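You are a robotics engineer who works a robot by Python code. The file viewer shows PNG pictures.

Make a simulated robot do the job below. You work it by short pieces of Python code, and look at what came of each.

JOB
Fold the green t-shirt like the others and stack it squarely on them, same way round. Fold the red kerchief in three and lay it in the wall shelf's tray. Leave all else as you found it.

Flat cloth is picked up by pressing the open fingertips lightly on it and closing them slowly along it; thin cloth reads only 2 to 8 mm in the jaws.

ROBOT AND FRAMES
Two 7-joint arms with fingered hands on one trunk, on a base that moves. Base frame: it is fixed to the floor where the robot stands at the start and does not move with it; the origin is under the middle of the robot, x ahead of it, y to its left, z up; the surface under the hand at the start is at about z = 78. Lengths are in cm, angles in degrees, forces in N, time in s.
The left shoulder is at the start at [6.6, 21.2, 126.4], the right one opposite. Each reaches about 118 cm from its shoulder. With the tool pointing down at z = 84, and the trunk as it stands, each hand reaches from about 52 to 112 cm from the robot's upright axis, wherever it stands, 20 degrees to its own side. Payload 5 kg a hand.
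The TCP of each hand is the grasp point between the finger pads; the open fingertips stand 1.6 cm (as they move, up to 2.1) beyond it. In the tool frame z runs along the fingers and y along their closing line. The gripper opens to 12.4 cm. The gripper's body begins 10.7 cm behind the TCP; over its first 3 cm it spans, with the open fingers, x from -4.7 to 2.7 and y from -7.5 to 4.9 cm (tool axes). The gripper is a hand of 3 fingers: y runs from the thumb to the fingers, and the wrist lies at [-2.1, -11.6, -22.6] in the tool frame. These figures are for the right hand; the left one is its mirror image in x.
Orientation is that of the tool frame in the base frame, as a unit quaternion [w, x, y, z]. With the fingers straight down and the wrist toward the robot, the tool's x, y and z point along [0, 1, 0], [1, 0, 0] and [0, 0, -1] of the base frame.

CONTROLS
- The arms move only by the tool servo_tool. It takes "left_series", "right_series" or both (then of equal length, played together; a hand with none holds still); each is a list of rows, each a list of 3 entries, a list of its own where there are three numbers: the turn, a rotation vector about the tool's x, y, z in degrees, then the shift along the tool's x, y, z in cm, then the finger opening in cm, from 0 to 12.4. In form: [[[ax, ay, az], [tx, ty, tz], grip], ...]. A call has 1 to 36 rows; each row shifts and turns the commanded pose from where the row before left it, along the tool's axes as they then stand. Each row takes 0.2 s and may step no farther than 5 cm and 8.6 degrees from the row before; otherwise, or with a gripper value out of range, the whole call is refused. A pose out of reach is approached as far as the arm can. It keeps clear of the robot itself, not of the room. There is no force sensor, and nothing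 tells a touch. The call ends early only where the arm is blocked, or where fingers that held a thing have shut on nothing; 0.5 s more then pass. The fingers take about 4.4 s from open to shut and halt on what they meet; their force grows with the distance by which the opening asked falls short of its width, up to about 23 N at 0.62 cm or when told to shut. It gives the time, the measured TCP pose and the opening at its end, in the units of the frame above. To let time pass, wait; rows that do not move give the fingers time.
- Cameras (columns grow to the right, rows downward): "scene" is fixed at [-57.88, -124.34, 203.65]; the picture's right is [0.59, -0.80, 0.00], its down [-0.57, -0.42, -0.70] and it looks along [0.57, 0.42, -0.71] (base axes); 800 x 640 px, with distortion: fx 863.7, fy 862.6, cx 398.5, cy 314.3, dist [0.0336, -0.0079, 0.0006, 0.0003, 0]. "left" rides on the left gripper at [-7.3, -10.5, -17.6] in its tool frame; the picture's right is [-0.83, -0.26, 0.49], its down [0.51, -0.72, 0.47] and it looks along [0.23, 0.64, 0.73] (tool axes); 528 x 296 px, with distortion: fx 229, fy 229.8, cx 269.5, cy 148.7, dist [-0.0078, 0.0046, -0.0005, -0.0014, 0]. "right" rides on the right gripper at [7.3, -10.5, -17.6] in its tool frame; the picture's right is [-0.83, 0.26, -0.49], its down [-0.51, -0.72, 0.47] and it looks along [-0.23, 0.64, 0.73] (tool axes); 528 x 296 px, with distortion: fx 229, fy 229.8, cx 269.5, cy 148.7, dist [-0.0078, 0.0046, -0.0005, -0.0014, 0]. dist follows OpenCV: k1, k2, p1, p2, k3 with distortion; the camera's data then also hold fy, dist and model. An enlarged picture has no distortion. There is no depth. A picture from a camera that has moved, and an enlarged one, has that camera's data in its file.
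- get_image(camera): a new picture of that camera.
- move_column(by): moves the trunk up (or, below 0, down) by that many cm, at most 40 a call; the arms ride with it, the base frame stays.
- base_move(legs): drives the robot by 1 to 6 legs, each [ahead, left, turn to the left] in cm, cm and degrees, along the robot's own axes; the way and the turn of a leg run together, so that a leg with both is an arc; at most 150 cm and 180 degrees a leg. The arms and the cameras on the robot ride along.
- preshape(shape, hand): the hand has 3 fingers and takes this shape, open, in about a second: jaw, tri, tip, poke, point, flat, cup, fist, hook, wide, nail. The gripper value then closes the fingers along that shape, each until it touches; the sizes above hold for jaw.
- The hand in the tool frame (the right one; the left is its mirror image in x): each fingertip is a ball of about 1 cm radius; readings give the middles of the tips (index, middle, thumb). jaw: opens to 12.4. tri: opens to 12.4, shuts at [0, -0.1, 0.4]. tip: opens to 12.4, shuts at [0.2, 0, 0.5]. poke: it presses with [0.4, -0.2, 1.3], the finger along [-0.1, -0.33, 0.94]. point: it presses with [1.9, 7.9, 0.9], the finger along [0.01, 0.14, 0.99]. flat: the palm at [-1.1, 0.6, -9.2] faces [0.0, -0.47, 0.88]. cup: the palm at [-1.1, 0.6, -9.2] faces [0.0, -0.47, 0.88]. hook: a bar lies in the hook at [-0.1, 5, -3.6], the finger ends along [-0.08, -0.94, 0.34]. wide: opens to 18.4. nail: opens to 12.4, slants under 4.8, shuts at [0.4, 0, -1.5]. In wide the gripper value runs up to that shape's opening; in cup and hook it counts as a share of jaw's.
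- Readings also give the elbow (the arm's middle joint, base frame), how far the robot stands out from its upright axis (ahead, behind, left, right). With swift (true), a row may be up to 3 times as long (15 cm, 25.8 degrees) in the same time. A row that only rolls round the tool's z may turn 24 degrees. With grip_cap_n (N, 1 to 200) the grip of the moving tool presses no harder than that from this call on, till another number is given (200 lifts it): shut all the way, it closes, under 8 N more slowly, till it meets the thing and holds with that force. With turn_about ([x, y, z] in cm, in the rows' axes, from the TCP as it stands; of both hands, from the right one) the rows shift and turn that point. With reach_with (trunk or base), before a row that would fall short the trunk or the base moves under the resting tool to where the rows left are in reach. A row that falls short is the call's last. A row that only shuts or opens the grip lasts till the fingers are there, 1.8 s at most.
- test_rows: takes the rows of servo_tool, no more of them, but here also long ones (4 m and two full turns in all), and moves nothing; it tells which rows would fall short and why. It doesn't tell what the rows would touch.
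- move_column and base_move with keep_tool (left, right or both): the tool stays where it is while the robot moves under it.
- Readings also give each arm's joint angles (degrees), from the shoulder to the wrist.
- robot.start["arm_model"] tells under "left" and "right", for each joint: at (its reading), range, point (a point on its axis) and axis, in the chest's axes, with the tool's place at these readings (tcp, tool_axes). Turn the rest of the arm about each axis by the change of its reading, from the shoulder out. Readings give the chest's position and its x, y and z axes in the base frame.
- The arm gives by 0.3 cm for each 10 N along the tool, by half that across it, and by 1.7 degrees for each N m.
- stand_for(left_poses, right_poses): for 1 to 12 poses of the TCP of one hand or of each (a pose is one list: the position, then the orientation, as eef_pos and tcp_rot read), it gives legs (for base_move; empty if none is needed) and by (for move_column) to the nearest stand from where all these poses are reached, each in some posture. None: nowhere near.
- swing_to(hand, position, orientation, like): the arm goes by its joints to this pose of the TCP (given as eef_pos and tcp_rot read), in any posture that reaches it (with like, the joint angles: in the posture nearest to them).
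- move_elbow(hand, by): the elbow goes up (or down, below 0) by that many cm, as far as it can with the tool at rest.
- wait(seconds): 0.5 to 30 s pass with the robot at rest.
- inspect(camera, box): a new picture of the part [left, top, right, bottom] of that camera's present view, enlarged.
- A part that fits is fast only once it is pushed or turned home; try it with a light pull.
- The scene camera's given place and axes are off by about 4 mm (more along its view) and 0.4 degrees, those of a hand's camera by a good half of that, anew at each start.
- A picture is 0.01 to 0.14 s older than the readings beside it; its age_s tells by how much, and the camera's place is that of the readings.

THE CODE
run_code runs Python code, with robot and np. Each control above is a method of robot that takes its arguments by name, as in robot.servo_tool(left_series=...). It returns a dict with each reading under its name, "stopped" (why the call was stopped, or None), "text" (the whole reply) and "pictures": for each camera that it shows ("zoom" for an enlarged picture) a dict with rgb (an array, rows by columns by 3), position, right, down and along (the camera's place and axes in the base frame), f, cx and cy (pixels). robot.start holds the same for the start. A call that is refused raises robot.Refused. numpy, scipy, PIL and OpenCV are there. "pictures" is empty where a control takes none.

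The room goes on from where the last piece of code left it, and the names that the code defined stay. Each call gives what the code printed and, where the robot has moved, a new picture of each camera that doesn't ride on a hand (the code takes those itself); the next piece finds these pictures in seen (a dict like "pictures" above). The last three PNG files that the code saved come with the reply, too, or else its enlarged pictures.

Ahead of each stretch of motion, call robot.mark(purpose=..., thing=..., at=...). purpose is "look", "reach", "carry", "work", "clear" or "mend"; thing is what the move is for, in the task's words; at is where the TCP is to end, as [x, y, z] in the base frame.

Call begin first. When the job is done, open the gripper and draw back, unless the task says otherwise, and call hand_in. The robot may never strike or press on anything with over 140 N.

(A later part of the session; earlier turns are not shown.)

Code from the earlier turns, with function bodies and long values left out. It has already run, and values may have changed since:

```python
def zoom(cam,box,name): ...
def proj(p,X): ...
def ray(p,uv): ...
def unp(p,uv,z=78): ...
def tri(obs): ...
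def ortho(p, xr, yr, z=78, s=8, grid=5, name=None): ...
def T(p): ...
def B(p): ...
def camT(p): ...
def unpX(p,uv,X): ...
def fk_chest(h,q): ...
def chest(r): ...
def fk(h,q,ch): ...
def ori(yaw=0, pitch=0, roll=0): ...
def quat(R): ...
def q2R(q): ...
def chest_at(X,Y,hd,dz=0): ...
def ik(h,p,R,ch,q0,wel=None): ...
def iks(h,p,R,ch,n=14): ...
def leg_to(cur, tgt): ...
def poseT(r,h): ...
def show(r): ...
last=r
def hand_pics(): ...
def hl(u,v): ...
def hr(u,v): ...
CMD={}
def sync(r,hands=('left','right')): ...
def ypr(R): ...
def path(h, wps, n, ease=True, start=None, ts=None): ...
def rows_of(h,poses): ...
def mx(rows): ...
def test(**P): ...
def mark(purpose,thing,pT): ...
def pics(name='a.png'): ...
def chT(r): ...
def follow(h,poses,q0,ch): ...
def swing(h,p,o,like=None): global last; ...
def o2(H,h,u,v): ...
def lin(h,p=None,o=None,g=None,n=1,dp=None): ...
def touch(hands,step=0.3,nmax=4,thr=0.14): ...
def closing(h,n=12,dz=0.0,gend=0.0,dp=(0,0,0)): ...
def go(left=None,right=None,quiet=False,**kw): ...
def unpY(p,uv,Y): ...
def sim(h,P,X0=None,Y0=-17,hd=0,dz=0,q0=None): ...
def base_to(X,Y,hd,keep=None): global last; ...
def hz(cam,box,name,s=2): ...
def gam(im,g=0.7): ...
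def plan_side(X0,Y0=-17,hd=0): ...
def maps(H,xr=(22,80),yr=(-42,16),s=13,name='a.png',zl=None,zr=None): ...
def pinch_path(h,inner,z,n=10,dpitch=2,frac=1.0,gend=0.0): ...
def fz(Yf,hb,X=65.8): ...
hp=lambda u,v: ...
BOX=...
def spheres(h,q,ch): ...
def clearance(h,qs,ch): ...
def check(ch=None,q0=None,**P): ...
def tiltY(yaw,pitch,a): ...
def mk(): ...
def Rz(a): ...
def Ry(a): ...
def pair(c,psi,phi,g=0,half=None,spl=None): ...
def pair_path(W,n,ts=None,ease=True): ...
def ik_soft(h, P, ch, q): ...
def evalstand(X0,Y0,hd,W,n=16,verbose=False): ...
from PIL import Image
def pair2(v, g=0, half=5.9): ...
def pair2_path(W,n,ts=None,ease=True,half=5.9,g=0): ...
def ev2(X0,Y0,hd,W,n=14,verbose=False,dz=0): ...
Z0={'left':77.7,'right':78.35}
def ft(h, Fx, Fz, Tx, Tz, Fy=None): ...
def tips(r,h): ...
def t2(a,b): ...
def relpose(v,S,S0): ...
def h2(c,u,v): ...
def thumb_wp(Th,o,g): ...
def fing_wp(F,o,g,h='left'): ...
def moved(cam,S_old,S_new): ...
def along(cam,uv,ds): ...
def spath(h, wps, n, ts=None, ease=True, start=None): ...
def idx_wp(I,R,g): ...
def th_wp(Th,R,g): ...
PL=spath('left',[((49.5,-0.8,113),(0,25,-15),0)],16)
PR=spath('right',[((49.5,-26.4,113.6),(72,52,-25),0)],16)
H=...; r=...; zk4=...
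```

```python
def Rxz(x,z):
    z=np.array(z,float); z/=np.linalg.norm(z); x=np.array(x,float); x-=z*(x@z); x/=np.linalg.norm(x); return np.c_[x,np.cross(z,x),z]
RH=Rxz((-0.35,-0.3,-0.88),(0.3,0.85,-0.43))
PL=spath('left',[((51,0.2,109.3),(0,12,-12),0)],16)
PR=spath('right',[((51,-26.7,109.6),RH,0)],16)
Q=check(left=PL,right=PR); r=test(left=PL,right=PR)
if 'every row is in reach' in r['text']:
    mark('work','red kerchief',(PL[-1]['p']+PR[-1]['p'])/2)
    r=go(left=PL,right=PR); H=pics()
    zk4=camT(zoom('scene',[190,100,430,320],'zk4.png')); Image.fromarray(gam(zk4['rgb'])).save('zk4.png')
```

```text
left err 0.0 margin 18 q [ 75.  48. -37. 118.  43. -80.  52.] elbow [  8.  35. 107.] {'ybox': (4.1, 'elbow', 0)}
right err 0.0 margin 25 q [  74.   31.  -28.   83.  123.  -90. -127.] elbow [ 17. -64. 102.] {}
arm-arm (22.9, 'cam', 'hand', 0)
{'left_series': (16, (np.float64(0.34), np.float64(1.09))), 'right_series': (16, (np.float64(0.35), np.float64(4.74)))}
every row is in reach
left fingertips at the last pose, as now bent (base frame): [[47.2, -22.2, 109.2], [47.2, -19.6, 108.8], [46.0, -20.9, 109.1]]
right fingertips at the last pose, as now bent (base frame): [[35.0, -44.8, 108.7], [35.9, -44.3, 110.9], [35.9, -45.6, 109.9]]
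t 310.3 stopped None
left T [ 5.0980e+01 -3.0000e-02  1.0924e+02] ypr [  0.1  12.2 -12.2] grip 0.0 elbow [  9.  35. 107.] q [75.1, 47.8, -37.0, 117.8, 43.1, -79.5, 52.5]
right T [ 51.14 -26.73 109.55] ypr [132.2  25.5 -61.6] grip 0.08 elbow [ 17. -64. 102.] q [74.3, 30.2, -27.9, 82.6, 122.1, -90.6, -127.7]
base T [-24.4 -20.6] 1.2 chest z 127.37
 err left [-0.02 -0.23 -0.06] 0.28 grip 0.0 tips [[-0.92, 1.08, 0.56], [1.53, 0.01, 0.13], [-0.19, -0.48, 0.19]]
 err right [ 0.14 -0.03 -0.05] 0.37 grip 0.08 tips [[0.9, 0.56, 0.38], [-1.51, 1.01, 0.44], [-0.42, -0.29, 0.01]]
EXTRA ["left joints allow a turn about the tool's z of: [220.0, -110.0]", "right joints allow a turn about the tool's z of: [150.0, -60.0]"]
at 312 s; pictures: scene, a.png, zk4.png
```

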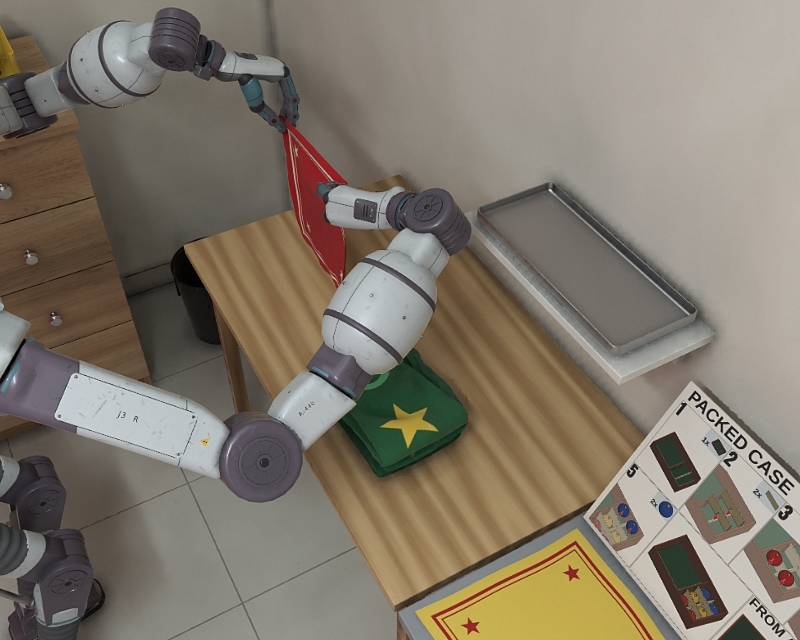

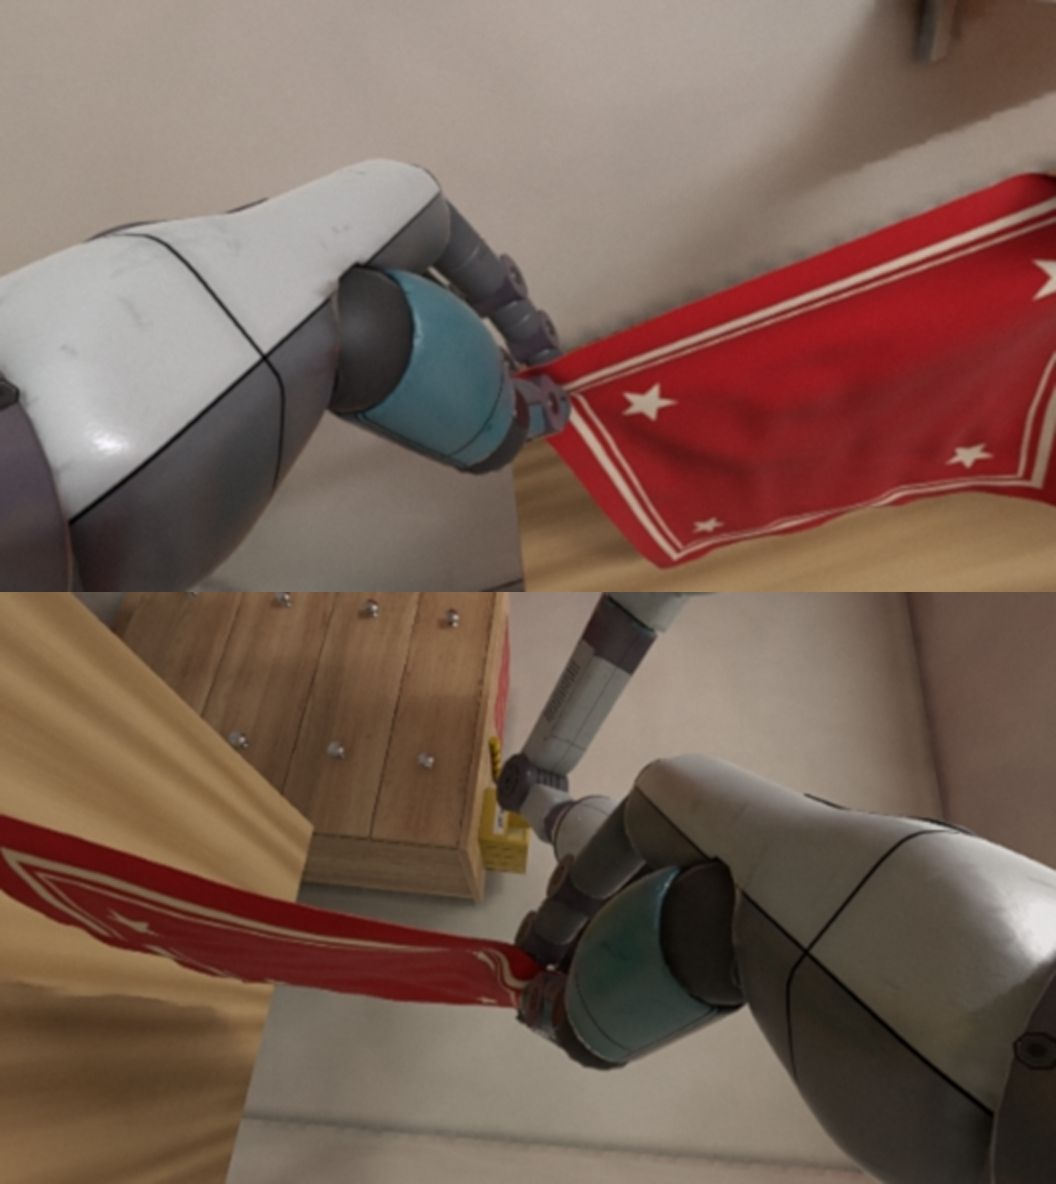

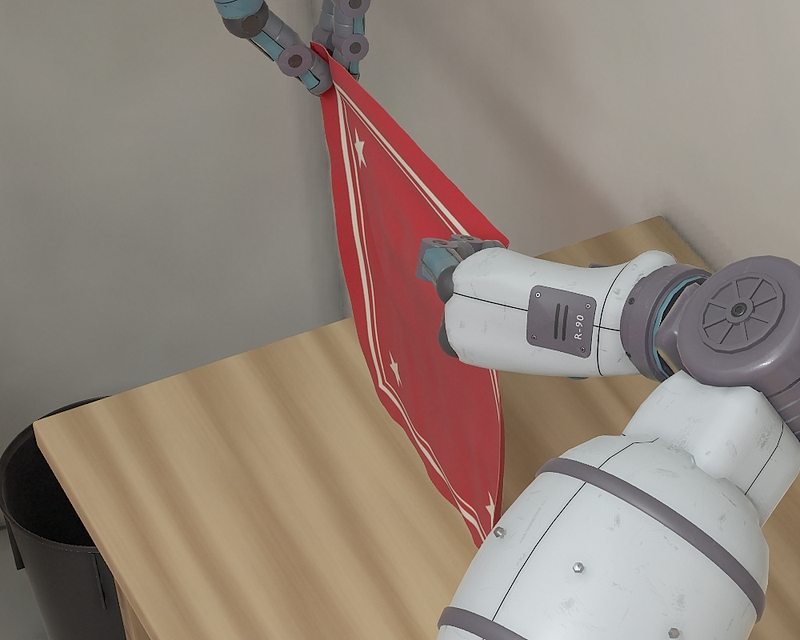

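```python
zl=hz('left',[290,170,528,296],'zl.png')
H=pics()
print('A stripe',tri([o2(H,'left',676,558),(zk4,(382,387))]),'A star',tri([o2(H,'left',707,526),(zk4,(395,373))]))
print('B stripe',tri([o2(H,'left',1040,485),o2(H,'right',2,850)]),'B star',tri([o2(H,'left',968,456),o2(H,'right',130,922)]))
for nm,uv in [('Dstar',(649,402)),('Dstripe',(570,392)),('Astar',(707,526)),('Atip',(665,568)),('Bstar',(968,456)),('Cstar',(1056,278)),('top mid',(800,263)),('bot mid',(890,503))]:
    print(nm,np.round(unpX(H['left'],(uv[0]/2,uv[1]/2),51.1),1))
```

```text
A stripe (array([50.88, -2.68, 84.04]), array([0.37, 0.37])) A star (array([50.88, -5.8 , 87.73]), array([0.49, 0.49]))
B stripe (array([ 47.87, -27.89,  85.19]), array([0.42, 0.42])) B star (array([ 49.92, -24.01,  88.28]), array([0.3, 0.3]))
Dstar [ 51.1  -4.8 105.2]
Dstripe [ 51.1  -1.5 108.1]
Astar [51.1 -5.8 88.4]
Atip [51.1 -1.6 83.1]
Bstar [ 51.1 -25.3  85.7]
Cstar [ 51.1 -25.5 103.4]
top mid [ 51.1 -12.7 110.8]
bot mid [ 51.1 -20.2  81.6]
at 312 s; pictures: zl.png, a.png
```

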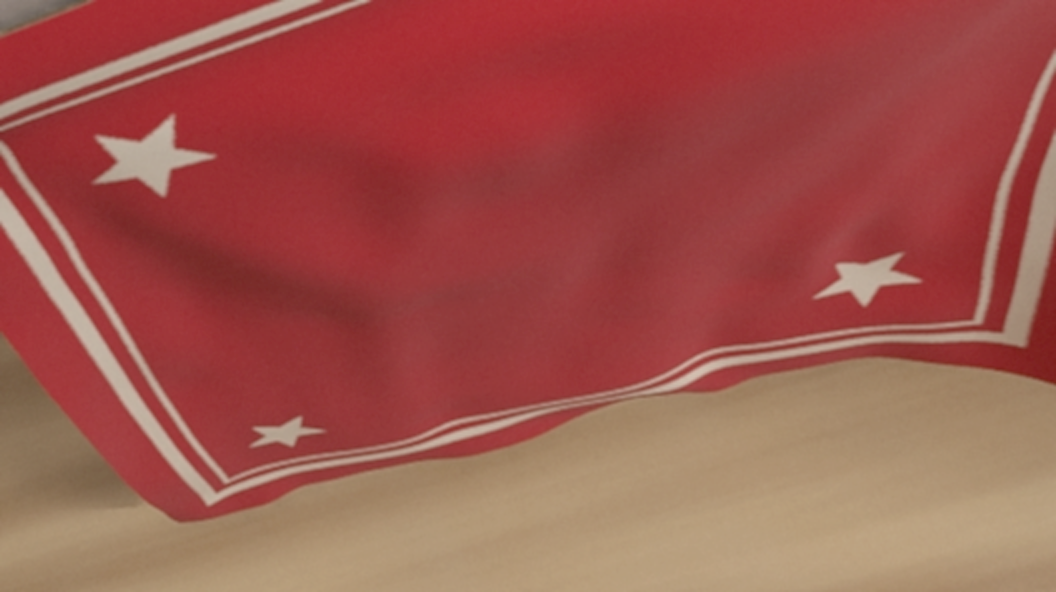

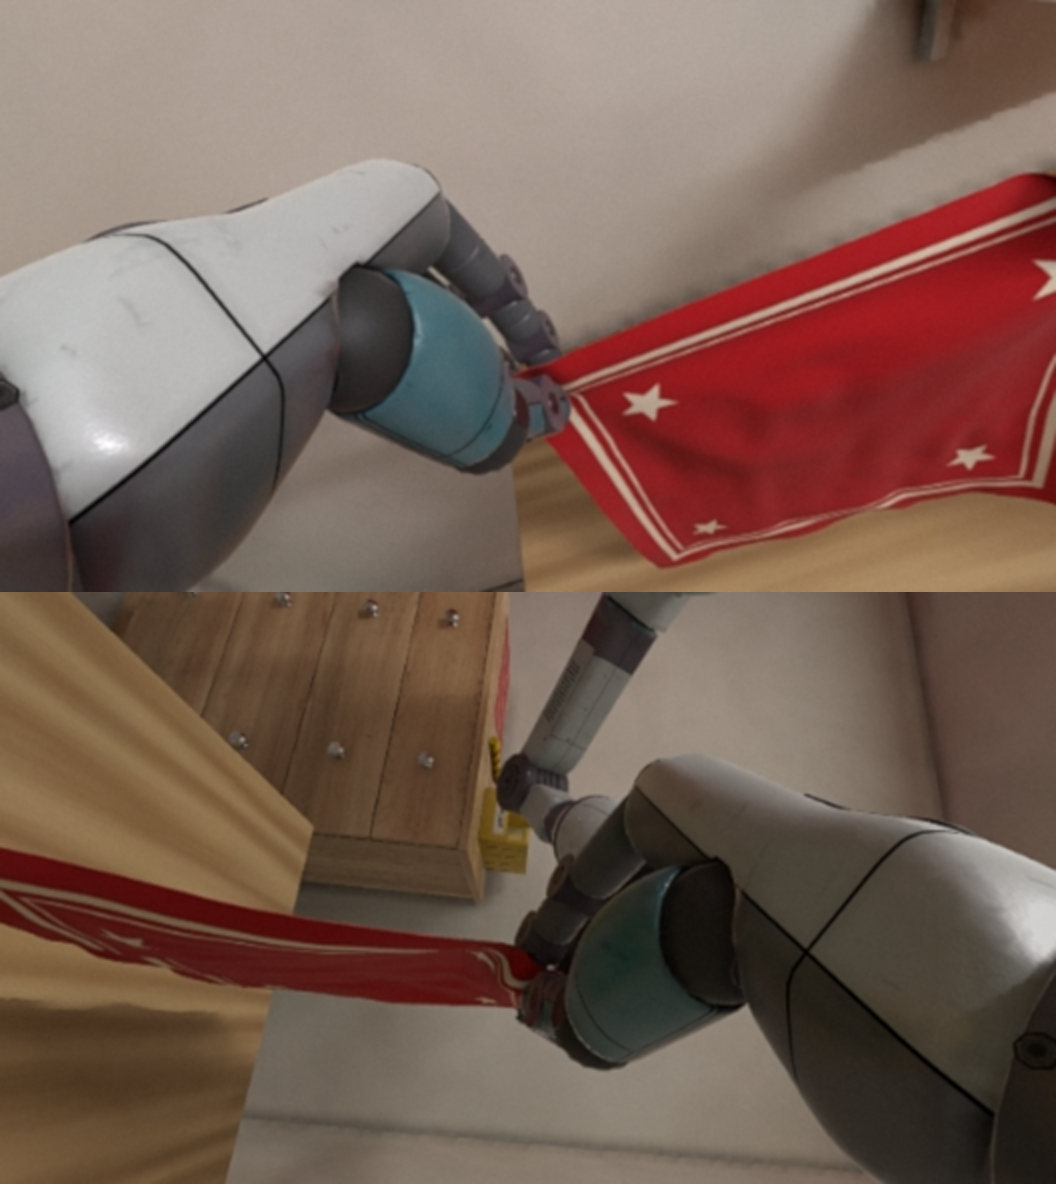

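```python
RH2=Rxz((-0.45,-0.25,-0.85),(0.38,0.8,-0.46))
YL,YR=-0.1,-26.5
WL=[((55.5,YL,106.2),(0,14,-12),0),((52.5,YL,104.2),(0,18,-12),0),((44.5,YL,97.0),(0,18,-10),0),((35.0,YL,88.0),(0,8,-10),0)]
WR=[((55.5,YR,106.6),RH2,0),((52.5,YR,104.6),RH2,0),((44.5,YR,97.5),ori(118,18,-45),0),((35.0,YR,88.5),ori(105,12,-28),0)]
ts=[0.2,0.34,0.66,1]
PL=spath('left',WL,32,ts=ts); PR=spath('right',WR,32,ts=ts)
FL=spath('left',[((35.3,YL,84.6),(0,-12,-10),0),((40.3,YL,80.2),(0,-25,-10),0)],12,start=PL[-1]); FR=spath('right',[((35.3,YR,85.1),(92,13,-22),0),((40.3,YR,80.6),(82,15,-18),0)],12,start=PR[-1])
Q=check(left=PL+FL,right=PR+FR); r=test(left=PL,right=PR)
```

```text
left err 0.0 margin 11 q [ 63.  46. -47. 104.  57. -82.  43.] elbow [  4.  33. 100.] {'table': (3.4, 'hand', 43), 'dresser': (3.3, 'elbow', 28), 'ybox': (-0.3, 'elbow', 31)}
right err 0.0 margin 25 q [ 49.  42. -40. 110.  73. -51. -53.] elbow [  1. -72.  94.] {'shelf': (2.6, 'wrist', 8), 'tray': (2.7, 'wrist', 7)}
arm-arm (19.7, 'cam', 'hand', 43)
{'left_series': (32, (np.float64(1.45), np.float64(1.32))), 'right_series': (32, (np.float64(1.44), np.float64(3.19)))}
every row is in reach
left fingertips at the last pose, as now bent (base frame): [[32.5, -15.9, 87.8], [32.5, -13.3, 87.5], [31.3, -14.6, 87.8]]
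right fingertips at the last pose, as now bent (base frame): [[20.4, -38.0, 87.8], [22.6, -37.9, 89.0], [21.4, -39.1, 88.6]]
at 312 s; pictures: scene
```

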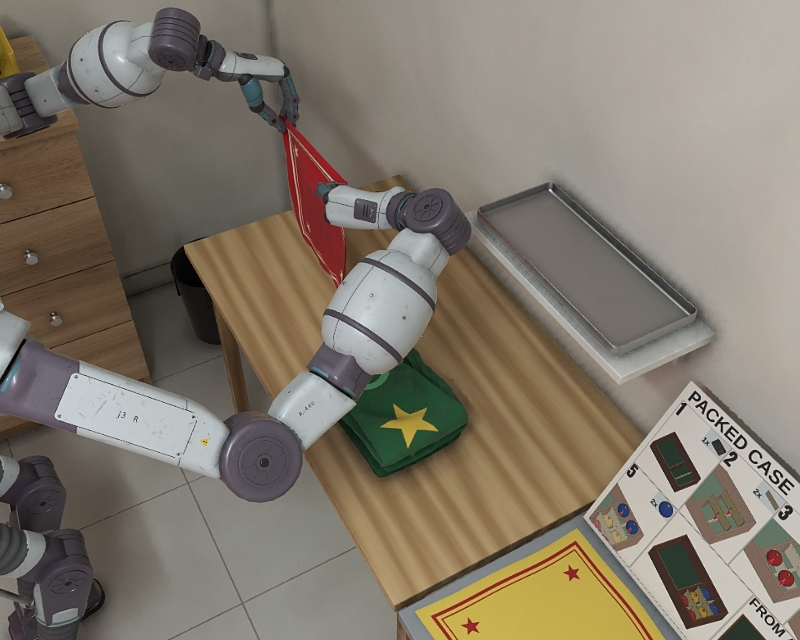

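```python
sc=camT(seen['scene'])
print('dresser corner',tri([(sc,(79,128)),o2(H,'right',472,848)]))
print('box corner',np.round(unp(sc,(27,99),93),1),np.round(unp(H['right'],(483/2,(840-592)/2),93.3),1),np.round(unp(H['right'],(485/2,(789-592)/2),93.3),1))
for uv in [(527,872),(528,826)]: print([np.round(unpY(H['right'],(uv[0]/2,(uv[1]-592)/2),y),1) for y in (55,62,70)])
WL=[((55.5,YL,106.2),(0,14,-8),0),((52.5,YL,104.2),(0,18,-6),0),((44.5,YL,97.0),(0,20,0),0),((35.0,YL,88.0),(0,10,0),0)]
PL=spath('left',WL,32,ts=ts); FL=spath('left',[((35.3,YL,84.6),(0,-12,0),0),((40.3,YL,80.2),(0,-25,0),0)],12,start=PL[-1])
Q=check(left=PL+FL,right=PR+FR)
print([fk('left',q,chT(last))[2][3].round().tolist() for q in Q['left'][::5]])
```

```text
dresser corner (array([18.17, 44.38, 94.76]), array([1.05, 1.05]))
box corner [10.2 63.9 93. ] [ 2.4 82.5 93.3] [-9.  71.7 93.3]
[array([ 19.9,  55. , 107.7]), array([ 17.7,  62. , 107.7]), array([ 15.1,  70. , 107.6])]
[array([  8.2,  55. , 106.9]), array([  5.2,  62. , 106.8]), array([  1.8,  70. , 106.7])]
left err 0.0 margin 10 q [ 66.  43. -50. 105.  49. -91.  45.] elbow [  7.  31. 100.] {'table': (3.6, 'hand', 43), 'dresser': (3.5, 'elbow', 31), 'ybox': (1.0, 'elbow', 31)}
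right err 0.0 margin 25 q [ 49.  42. -40. 110.  73. -51. -53.] elbow [  1. -72.  94.] {'shelf': (2.6, 'wrist', 8), 'tray': (2.7, 'wrist', 7)}
arm-arm (15.8, 'cam', 'hand', 43)
[[9.0, 35.0, 107.0], [10.0, 33.0, 107.0], [8.0, 34.0, 105.0], [4.0, 36.0, 104.0], [1.0, 37.0, 103.0], [-2.0, 38.0, 102.0], [-4.0, 39.0, 102.0], [-1.0, 38.0, 102.0], [3.0, 34.0, 101.0]]
at 312 s; pictures: none, as the robot has not moved
```

```python
BOX['ybox']=((-10,60,93),(18,85,109)); BOX['dresser']=((-60,44.5,0),(18.5,100,94.5))
WL=[((55.5,YL,106.2),(0,14,-8),0),((52.5,YL,104.2),(2,18,-4),0),((44.5,YL,97.0),(7,18,4),0),((35.0,YL,88.0),(10,6,6),0)]
PL=spath('left',WL,32,ts=ts); FL=spath('left',[((35.3,YL,84.6),(8,-12,5),0),((40.3,YL,80.2),(5,-25,2),0)],12,start=PL[-1])
Q=check(left=PL+FL,right=PR+FR)
print([fk('left',q,chT(last))[2][3].round().tolist() for q in Q['left'][::5]])
r=test(left=PL,right=PR)
if 'every row is in reach' in r['text']:
    mark('work','red kerchief',(PL[-1]['p']+PR[-1]['p'])/2)
    r=go(left=PL,right=PR); H=pics()
    zk4=camT(zoom('scene',[190,190,420,380],'zk4.png')); Image.fromarray(gam(zk4['rgb'])).save('zk4.png')
```

```text
left err 0.0 margin 11 q [ 64.  41. -48. 106.  45. -95.  49.] elbow [ 7. 30. 99.] {'table': (3.6, 'hand', 43), 'dresser': (2.6, 'elbow', 31)}
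right err 0.0 margin 25 q [ 49.  42. -40. 110.  73. -51. -53.] elbow [  1. -72.  94.] {'shelf': (2.6, 'wrist', 8), 'tray': (2.7, 'wrist', 7)}
arm-arm (12.5, 'cam', 'hand', 34)
[[9.0, 35.0, 107.0], [10.0, 33.0, 107.0], [9.0, 34.0, 105.0], [6.0, 35.0, 104.0], [4.0, 35.0, 102.0], [2.0, 35.0, 101.0], [1.0, 35.0, 100.0], [2.0, 34.0, 100.0], [4.0, 32.0, 99.0]]
{'left_series': (32, (np.float64(1.45), np.float64(1.88))), 'right_series': (32, (np.float64(1.44), np.float64(3.19)))}
every row is in reach
left fingertips at the last pose, as now bent (base frame): [[32.7, -15.7, 87.5], [32.2, -13.1, 88.0], [31.3, -14.6, 87.7]]
right fingertips at the last pose, as now bent (base frame): [[20.4, -38.0, 87.8], [22.6, -37.9, 89.0], [21.4, -39.1, 88.6]]
t 318.6 stopped None
left T [35.03 -0.32 88.06] ypr [10.2  6.2  6.1] grip 0.0 elbow [  1.  35. 100.] q [57.9, 49.1, -51.0, 132.9, 15.1, -95.8, 65.0]
right T [ 34.99 -26.48  88.46] ypr [105.3  12.1 -28.3] grip 0.0 elbow [  2. -75.  98.] q [53.4, 47.1, -39.1, 118.3, 87.2, -58.8, -73.7]
base T [-24.4 -20.6] 1.2 chest z 127.26
 err left [ 0.03 -0.22  0.06] 0.29 grip 0.0 tips [[-0.92, 1.08, 0.56], [1.53, 0.01, 0.13], [-0.19, -0.48, 0.19]]
 err right [-0.01  0.02 -0.04] 0.45 grip 0.0 tips [[0.79, 0.54, 0.35], [-1.5, 0.82, 0.4], [-0.44, -0.33, 0.07]]
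EXTRA ["left joints allow a turn about the tool's z of: [260.0, -30.0]", "right joints allow a turn about the tool's z of: [200.0, -210.0]"]
at 319 s; pictures: scene, a.png, zk4.png
```

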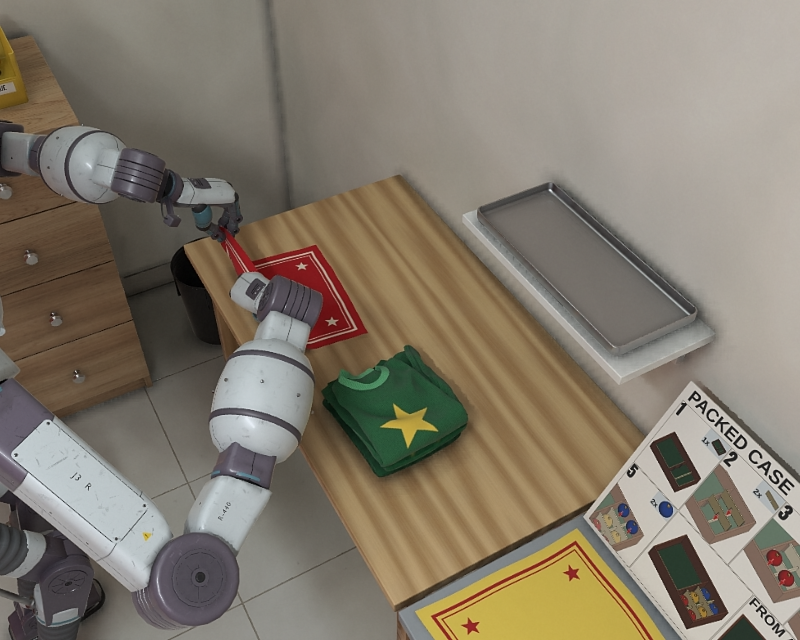

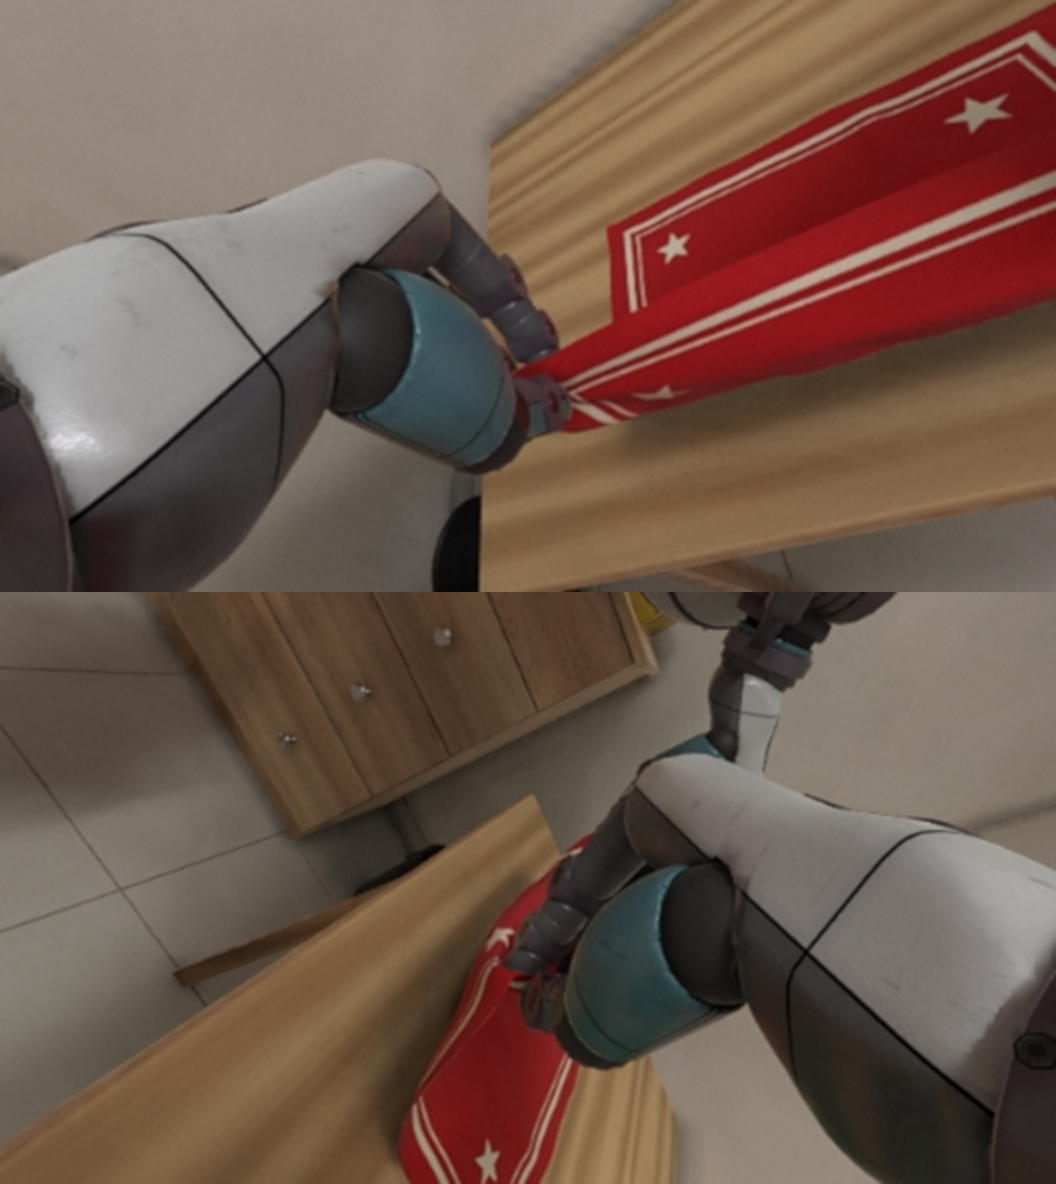

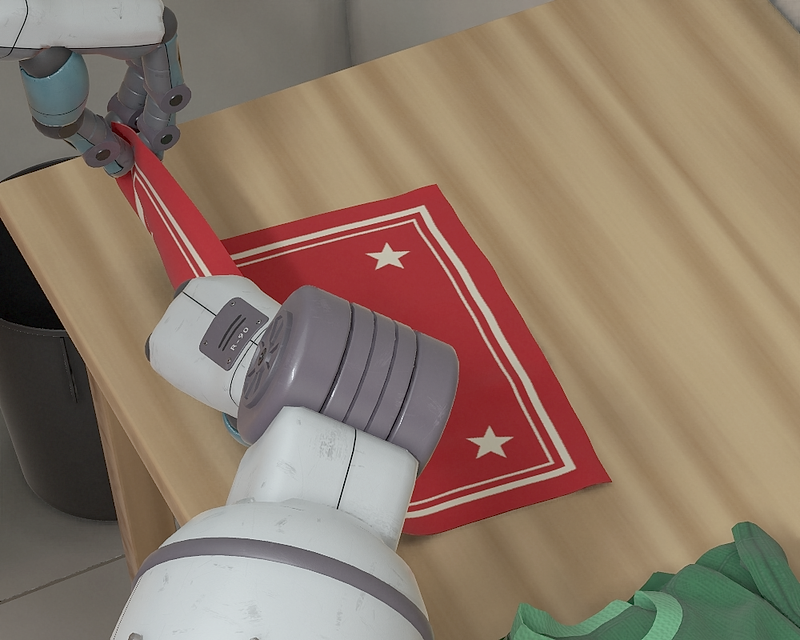

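```python
for nm,uv in [('A',(437,185)),('B',(611,482)),('Astar',(388,257)),('Bstar',(489,443)),('Astripe',(424,205)),('Bstripe',(576,468)),('left edge',(222,240)),('right edge',(410,534))]:
    print(nm,np.round(unp(zk4,uv,78.1),1))
for nm,uv in [('A',(607,227)),('Astar',(673,247)),('Bstar',(978,113)),('Bstripe',(1031,29))]:
    print('L',nm,np.round(unp(H['left'],(uv[0]/2,uv[1]/2),77.8),1))
print('R Bstar',np.round(unp(H['right'],(487/2,(1161-592)/2),78.45),1), 'R Cstar', np.round(unpX(H['right'],(501/2,(937-592)/2),35.5),1))
print({h:tips(last,h).round(1).tolist() for h in CMD})
```

```text
A [53.7 -1.1 78.1]
B [ 51.1 -30.6  78.1]
Astar [47.9 -6.  78.1]
Bstar [ 46.2 -24.1  78.1]
Astripe [52.1 -2.5 78.1]
Bstripe [ 49.8 -28.5  78.1]
left edge [39.3  0.8 78.1]
right edge [ 38.9 -28.5  78.1]
L A [54.5 -1.9 77.8]
L Astar [48.7 -6.5 77.8]
L Bstar [ 46.8 -24.5  77.8]
L Bstripe [ 50.6 -29.2  77.8]
R Bstar [ 46.7 -25.4  78.4] R Cstar [ 35.5 -17.5  82.2]
{'left': [[36.3, -1.0, 87.5], [34.8, 1.2, 88.1], [34.6, -0.6, 87.8]], 'right': [[34.3, -26.1, 87.9], [36.1, -25.2, 89.0], [35.5, -26.7, 88.5]]}
at 319 s; pictures: none, as the robot has not moved
```

```python
FL=spath('left',[((34.6,-0.7,85.6),(5,-8,4),0),((36.8,-1.0,83.0),(0,-20,2),0),((41.2,-1.4,80.2),(-4,-26,0),0)],16,ts=[0.25,0.55,1])
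FR=spath('right',[((32.4,-26.9,86.0),(95,12,-25),0),((34.3,-27.1,83.4),(86,13,-20),0),((38.6,-27.6,80.6),(80,15,-18),0)],16,ts=[0.25,0.55,1])
Q=check(left=FL,right=FR); r=test(left=FL,right=FR)
if 'every row is in reach' in r['text']:
    mark('work','red kerchief',(FL[-1]['p']+FR[-1]['p'])/2)
    r=go(left=FL,right=FR); H=pics()
    zk4=camT(zoom('scene',[190,190,420,380],'zk4.png')); Image.fromarray(gam(zk4['rgb'])).save('zk4.png')
    maps(H,(26,60),(-36,6),s=16,name='m.png',zl=78.3,zr=78.9)
```

```text
left err 0.0 margin 12 q [ 66.  40. -49. 103.  49. -93.  40.] elbow [ 8. 30. 99.] {'table': (3.4, 'hand', 15), 'dresser': (2.6, 'elbow', 0)}
right err 0.0 margin 21 q [ 47.  44. -39. 114.  71. -50. -50.] elbow [ -1. -73.  94.] {'stack': (4.6, 'hand', 15)}
arm-arm (12.5, 'cam', 'hand', 0)
{'left_series': (16, (np.float64(1.05), np.float64(3.8))), 'right_series': (16, (np.float64(0.97), np.float64(2.97)))}
every row is in reach
left fingertips at the last pose, as now bent (base frame): [[37.2, -19.5, 79.3], [37.6, -16.9, 80.0], [36.4, -18.2, 80.2]]
right fingertips at the last pose, as now bent (base frame): [[23.7, -40.2, 80.1], [25.6, -41.3, 80.8], [24.1, -41.7, 80.5]]
t 322.2 stopped None
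left T [41.13 -1.45 80.15] ypr [ -4.  -26.4  -0. ] grip 0.0 elbow [ 8. 29. 99.] q [66.0, 39.7, -48.9, 102.9, 48.9, -93.1, 40.0]
right T [ 38.66 -27.61  80.59] ypr [ 80.5  14.7 -17.9] grip 0.0 elbow [ -1. -73.  94.] q [47.4, 43.9, -38.7, 113.2, 71.1, -50.0, -50.3]
base T [-24.4 -20.6] 1.2 chest z 127.26
 err left [-0.07 -0.05 -0.05] 0.39 grip 0.0 tips [[-0.96, 1.26, 0.47], [1.53, 0.01, 0.13], [-0.19, -0.48, 0.19]]
 err right [ 0.06 -0.01 -0.01] 0.5 grip 0.0 tips [[0.76, 0.69, 0.48], [-1.5, 0.82, 0.4], [-0.44, -0.33, 0.07]]
EXTRA ["left joints allow a turn about the tool's z of: [200.0, -150.0]", "right joints allow a turn about the tool's z of: [190.0, -220.0]"]
at 322 s; pictures: scene, a.png, zk4.png, m.png
```

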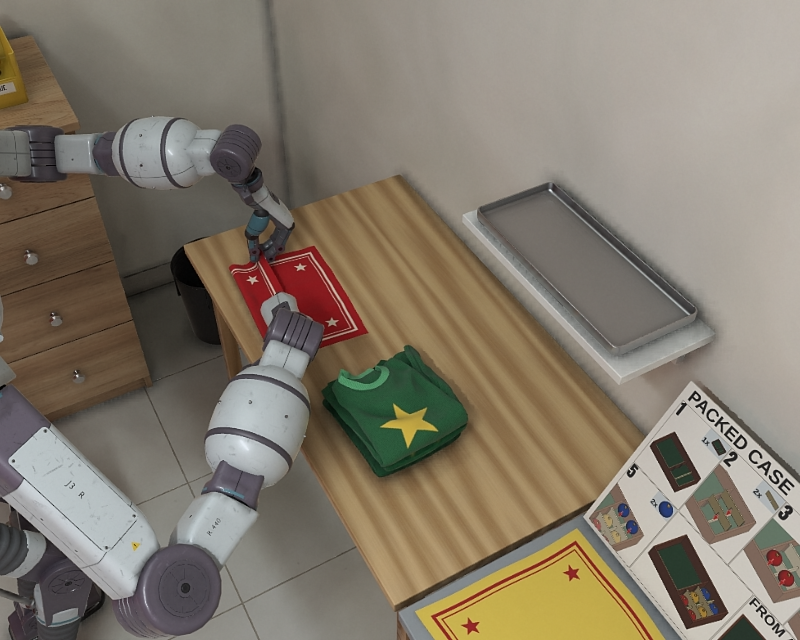

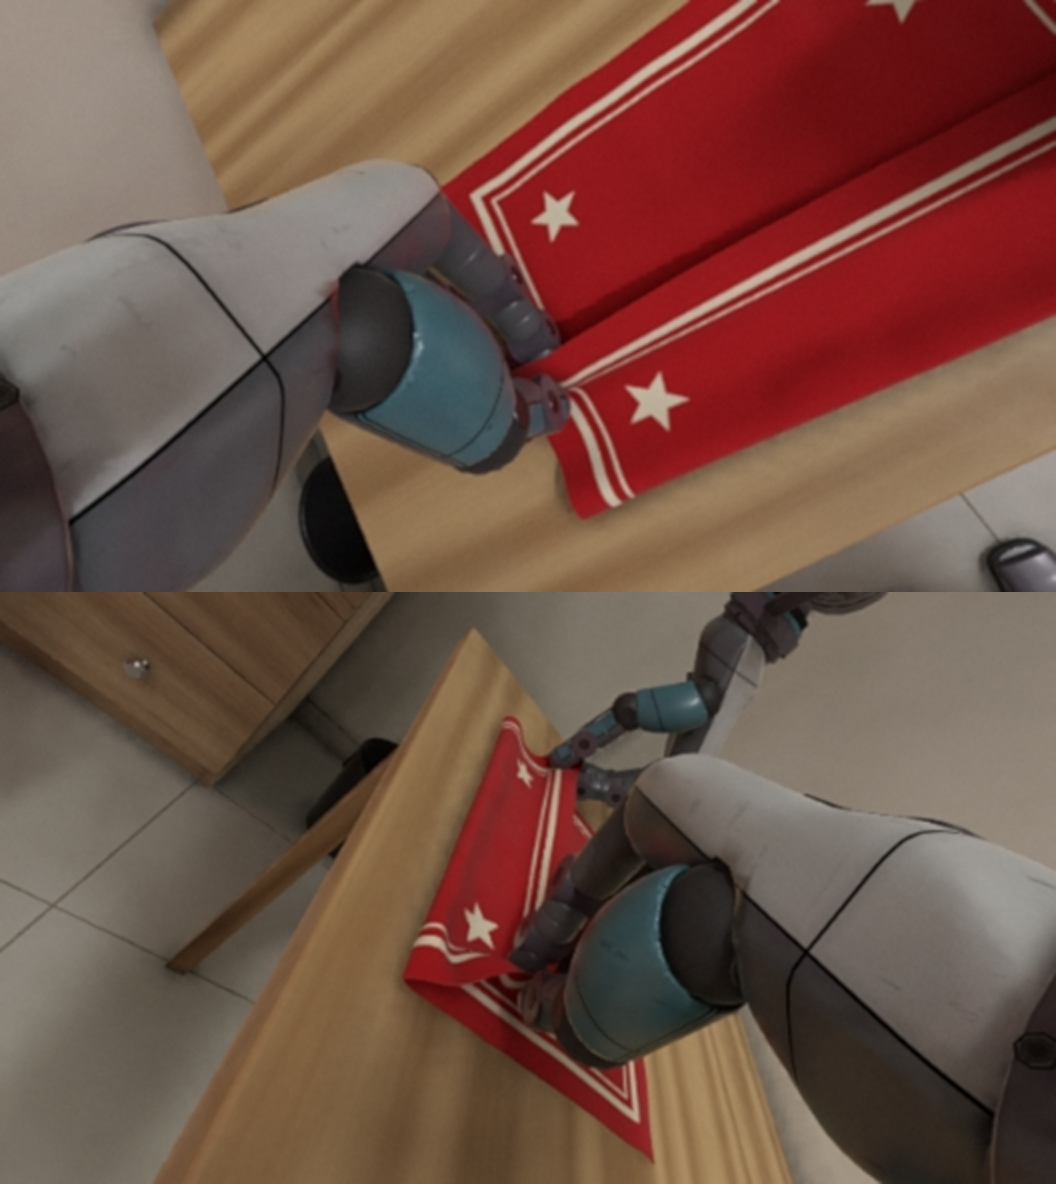

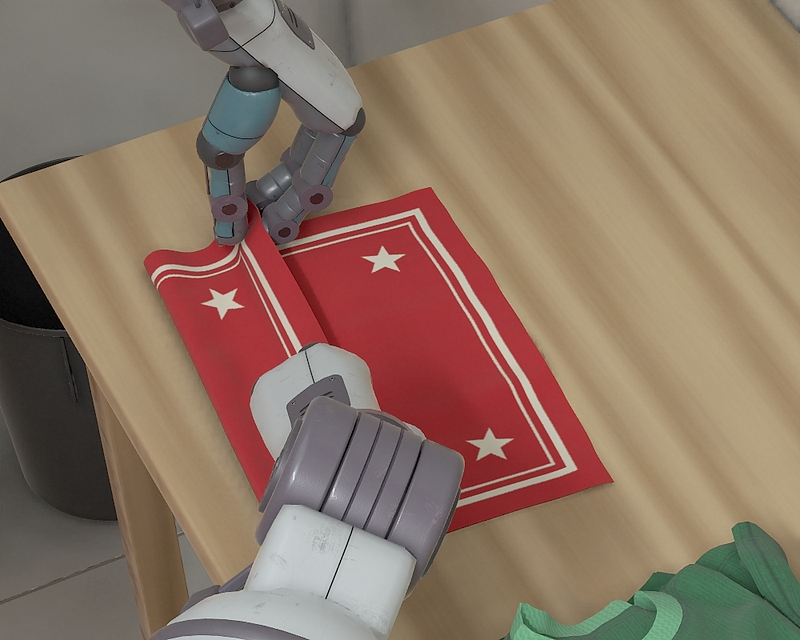

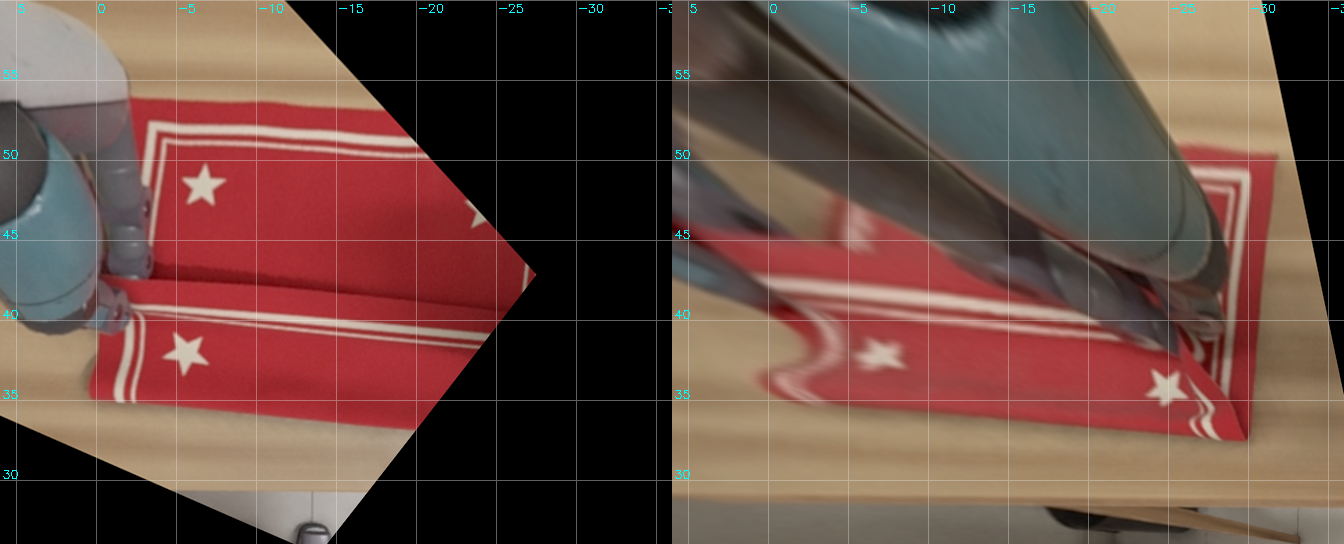

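```python
A1={'left':lin('left',dp=(-0.3,-0.1,0),n=3),'right':lin('right',dp=(-1.0,-0.2,0),n=3)}
def open_path(h,start,fixed,g1,o1,n):
    # opens with one side's tip held in place
    s={'thumb':-1,'fingers':1}[fixed]; Pt=start['p']+start['R']@np.array([0,s*1.05,0.4]); o0=ypr(start['R']); out=[]
    for i in range(1,n+1):
        g=g1*i/n; R=ori(*(o0+(np.array(o1)-o0)*min(1,1.4*i/n)))
        out.append(dict(p=Pt-R@np.array([0,s*(g/2+1.05),0.4]),R=R,g=g))
    return out
OL=open_path('left',A1['left'][-1],'thumb',3.2,(-5,-6,0),8); OR=open_path('right',A1['right'][-1],'fingers',3.2,(80,5,-12),8)
for h,O in (('left',OL),('right',OR)):
    print([round(min((p['p']+p['R']@np.array(t))[2] for t in [(0.85*(1 if h=='right' else -1),p['g']/2+1.05,.5),(-1.55*(1 if h=='right' else -1),p['g']/2+1.05,.5),(0,-p['g']/2-1.05,.35)])-1-Z0[h],2) for p in O])
mark('clear','red kerchief',(OL[-1]['p']+OR[-1]['p'])/2)
r=go(left=A1['left']+OL,right=A1['right']+OR); H=pics()
zk4=camT(zoom('scene',[190,190,420,380],'zk4.png')); Image.fromarray(gam(zk4['rgb'])).save('zk4.png')
```

```text
[np.float64(0.55), np.float64(0.56), np.float64(0.62), np.float64(0.73), np.float64(0.9), np.float64(1.03), np.float64(0.99), np.float64(0.95)]
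[np.float64(0.64), np.float64(0.63), np.float64(0.65), np.float64(0.69), np.float64(0.75), np.float64(0.81), np.float64(0.77), np.float64(0.74)]
t 324.9 stopped None
left T [42.42 -1.73 80.47] ypr [-4.8 -6.   0. ] grip 3.02 elbow [ 3. 33. 98.] q [59.6, 44.9, -48.4, 113.4, 33.6, -78.1, 45.3]
right T [ 37.41 -29.47  80.62] ypr [ 80.2   4.8 -12.1] grip 2.91 elbow [  2. -73.  95.] q [51.5, 44.0, -40.9, 114.5, 65.6, -60.9, -38.8]
base T [-24.4 -20.6] 1.2 chest z 127.24
 err left [-0.03 -0.07  0.05] 0.19 grip 3.02 tips [[-0.87, 2.46, 0.48], [1.65, 2.46, 0.51], [-0.02, -2.76, 0.3]]
 err right [ 0.08 -0.13 -0.03] 0.27 grip 2.91 tips [[0.92, 2.5, 0.43], [-1.53, 2.5, 0.45], [0.0, -2.61, 0.38]]
EXTRA ["left joints allow a turn about the tool's z of: [220.0, -120.0]", "right joints allow a turn about the tool's z of: [180.0, -200.0]"]
at 325 s; pictures: scene, a.png, zk4.png
```

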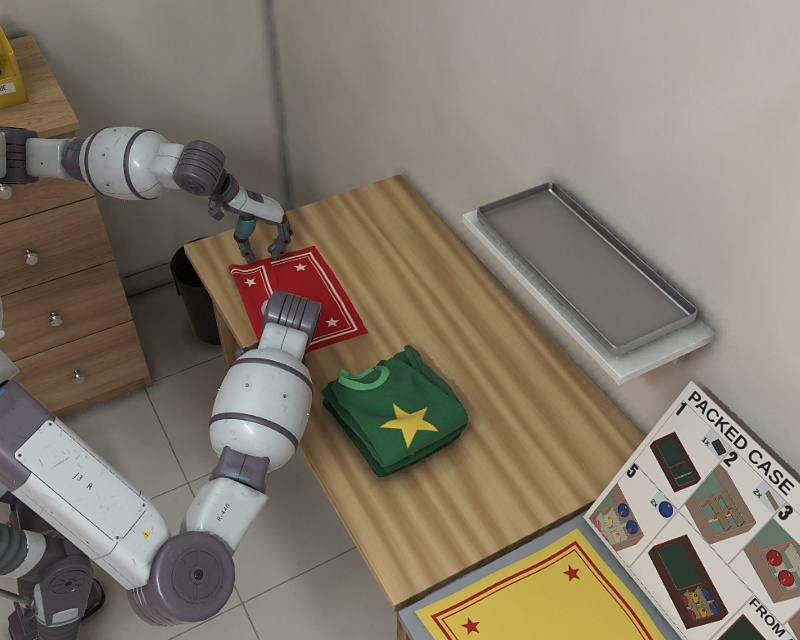

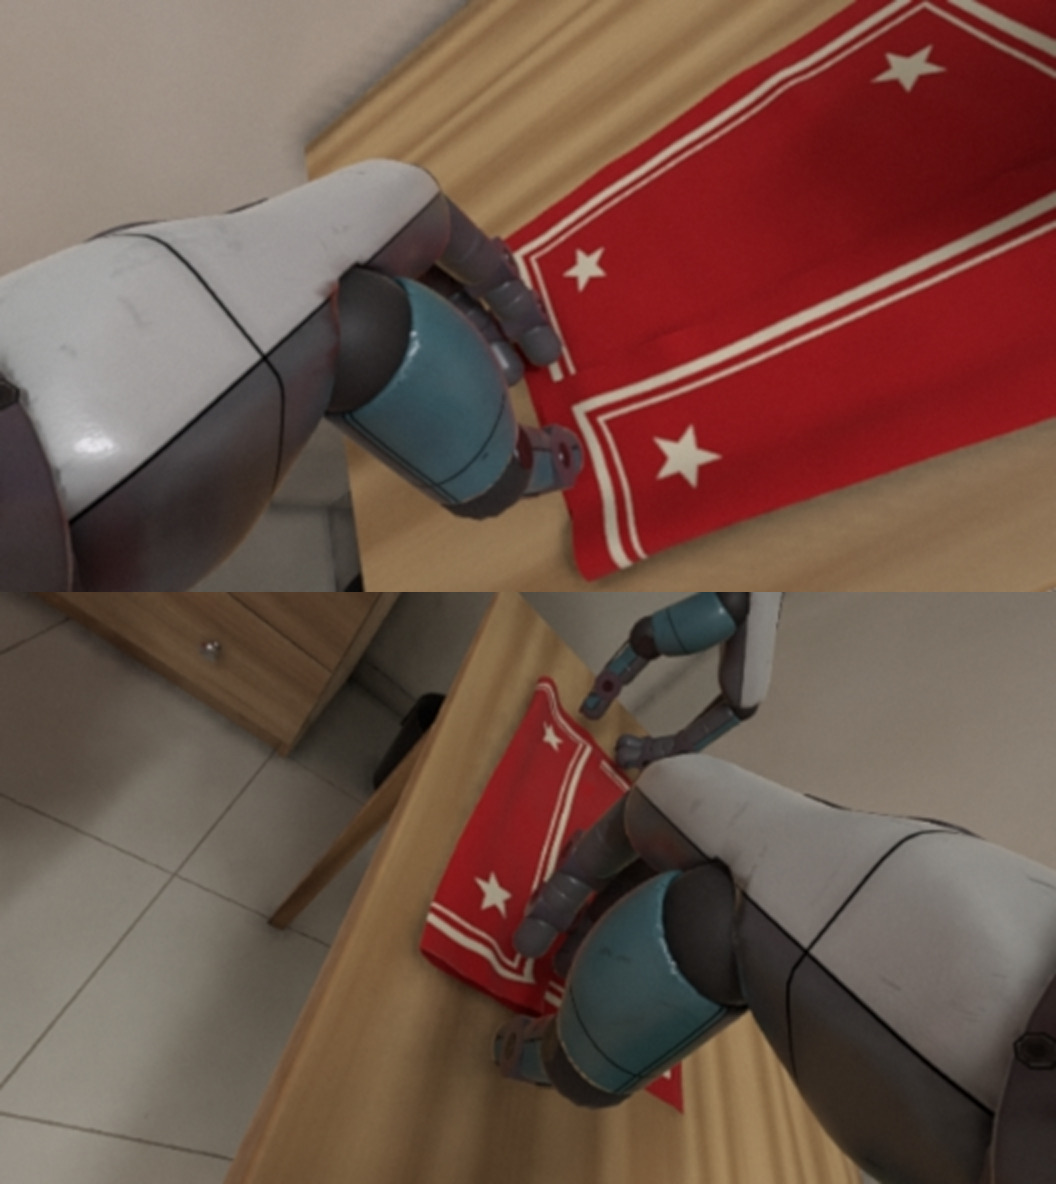

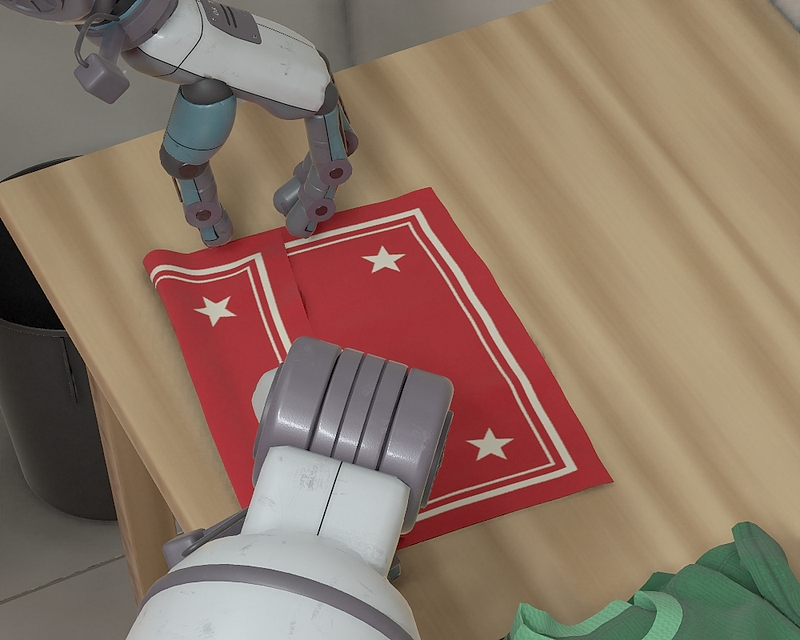

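```python
PL=path('left',[((45.5,-2.4,83.5),(-5,-3,0),2.8),((51.9,-3.7,81.6),(-6,0,0),2.5)],22,ts=[0.4,1])
PR=path('right',[((39,-29.3,84),(62,3,-8),2.8),((45,-29.2,84.3),(22,1,-3),2.6),((49.3,-29.4,82.2),(-6,0,0),2.5)],22,ts=[0.3,0.62,1])
Q=check(left=PL,right=PR); r=test(left=PL,right=PR)
if 'every row is in reach' in r['text']:
    mark('reach','red kerchief',(PL[-1]['p']+PR[-1]['p'])/2)
    r=go(left=PL,right=PR); H=pics()
    zk4=camT(zoom('scene',[190,190,420,380],'zk4.png')); Image.fromarray(gam(zk4['rgb'])).save('zk4.png')
    maps(H,(36,60),(-36,4),s=17,name='m.png',zl=77.8,zr=78.45)
```

```text
left err 0.0 margin 31 q [ 65.  39. -49. 103.  31. -72.  41.] elbow [ 8. 29. 98.] {'dresser': (4.4, 'elbow', 0)}
right err 0.0 margin 25 q [ 53.  22. -34. 107.   9. -90.  44.] elbow [  7. -57.  88.] {}
arm-arm (5.2, 'cam', 'cam', 21)
{'left_series': (22, (np.float64(0.61), np.float64(0.38))), 'right_series': (22, (np.float64(1.34), np.float64(8.65)))}
every row is in reach
left fingertips at the last pose, as now bent (base frame): [[47.5, -26.8, 81.1], [48.7, -24.7, 81.1], [43.4, -23.4, 81.3]]
right fingertips at the last pose, as now bent (base frame): [[35.5, -47.7, 81.6], [34.2, -49.9, 81.6], [30.6, -45.9, 81.7]]
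Traceback (most recent call last):
  File "code142", line 6, in <module>
    r=go(left=PL,right=PR); H=pics()
  File "code21", line 4, in go
    r=_go(left,right,quiet,**kw)
  File "code12", line 40, in go
    r=robot.servo_tool(**a,**kw); last=r
Refused: row 11 steps farther than a row can; nothing moved
at 325 s; pictures: scene
```

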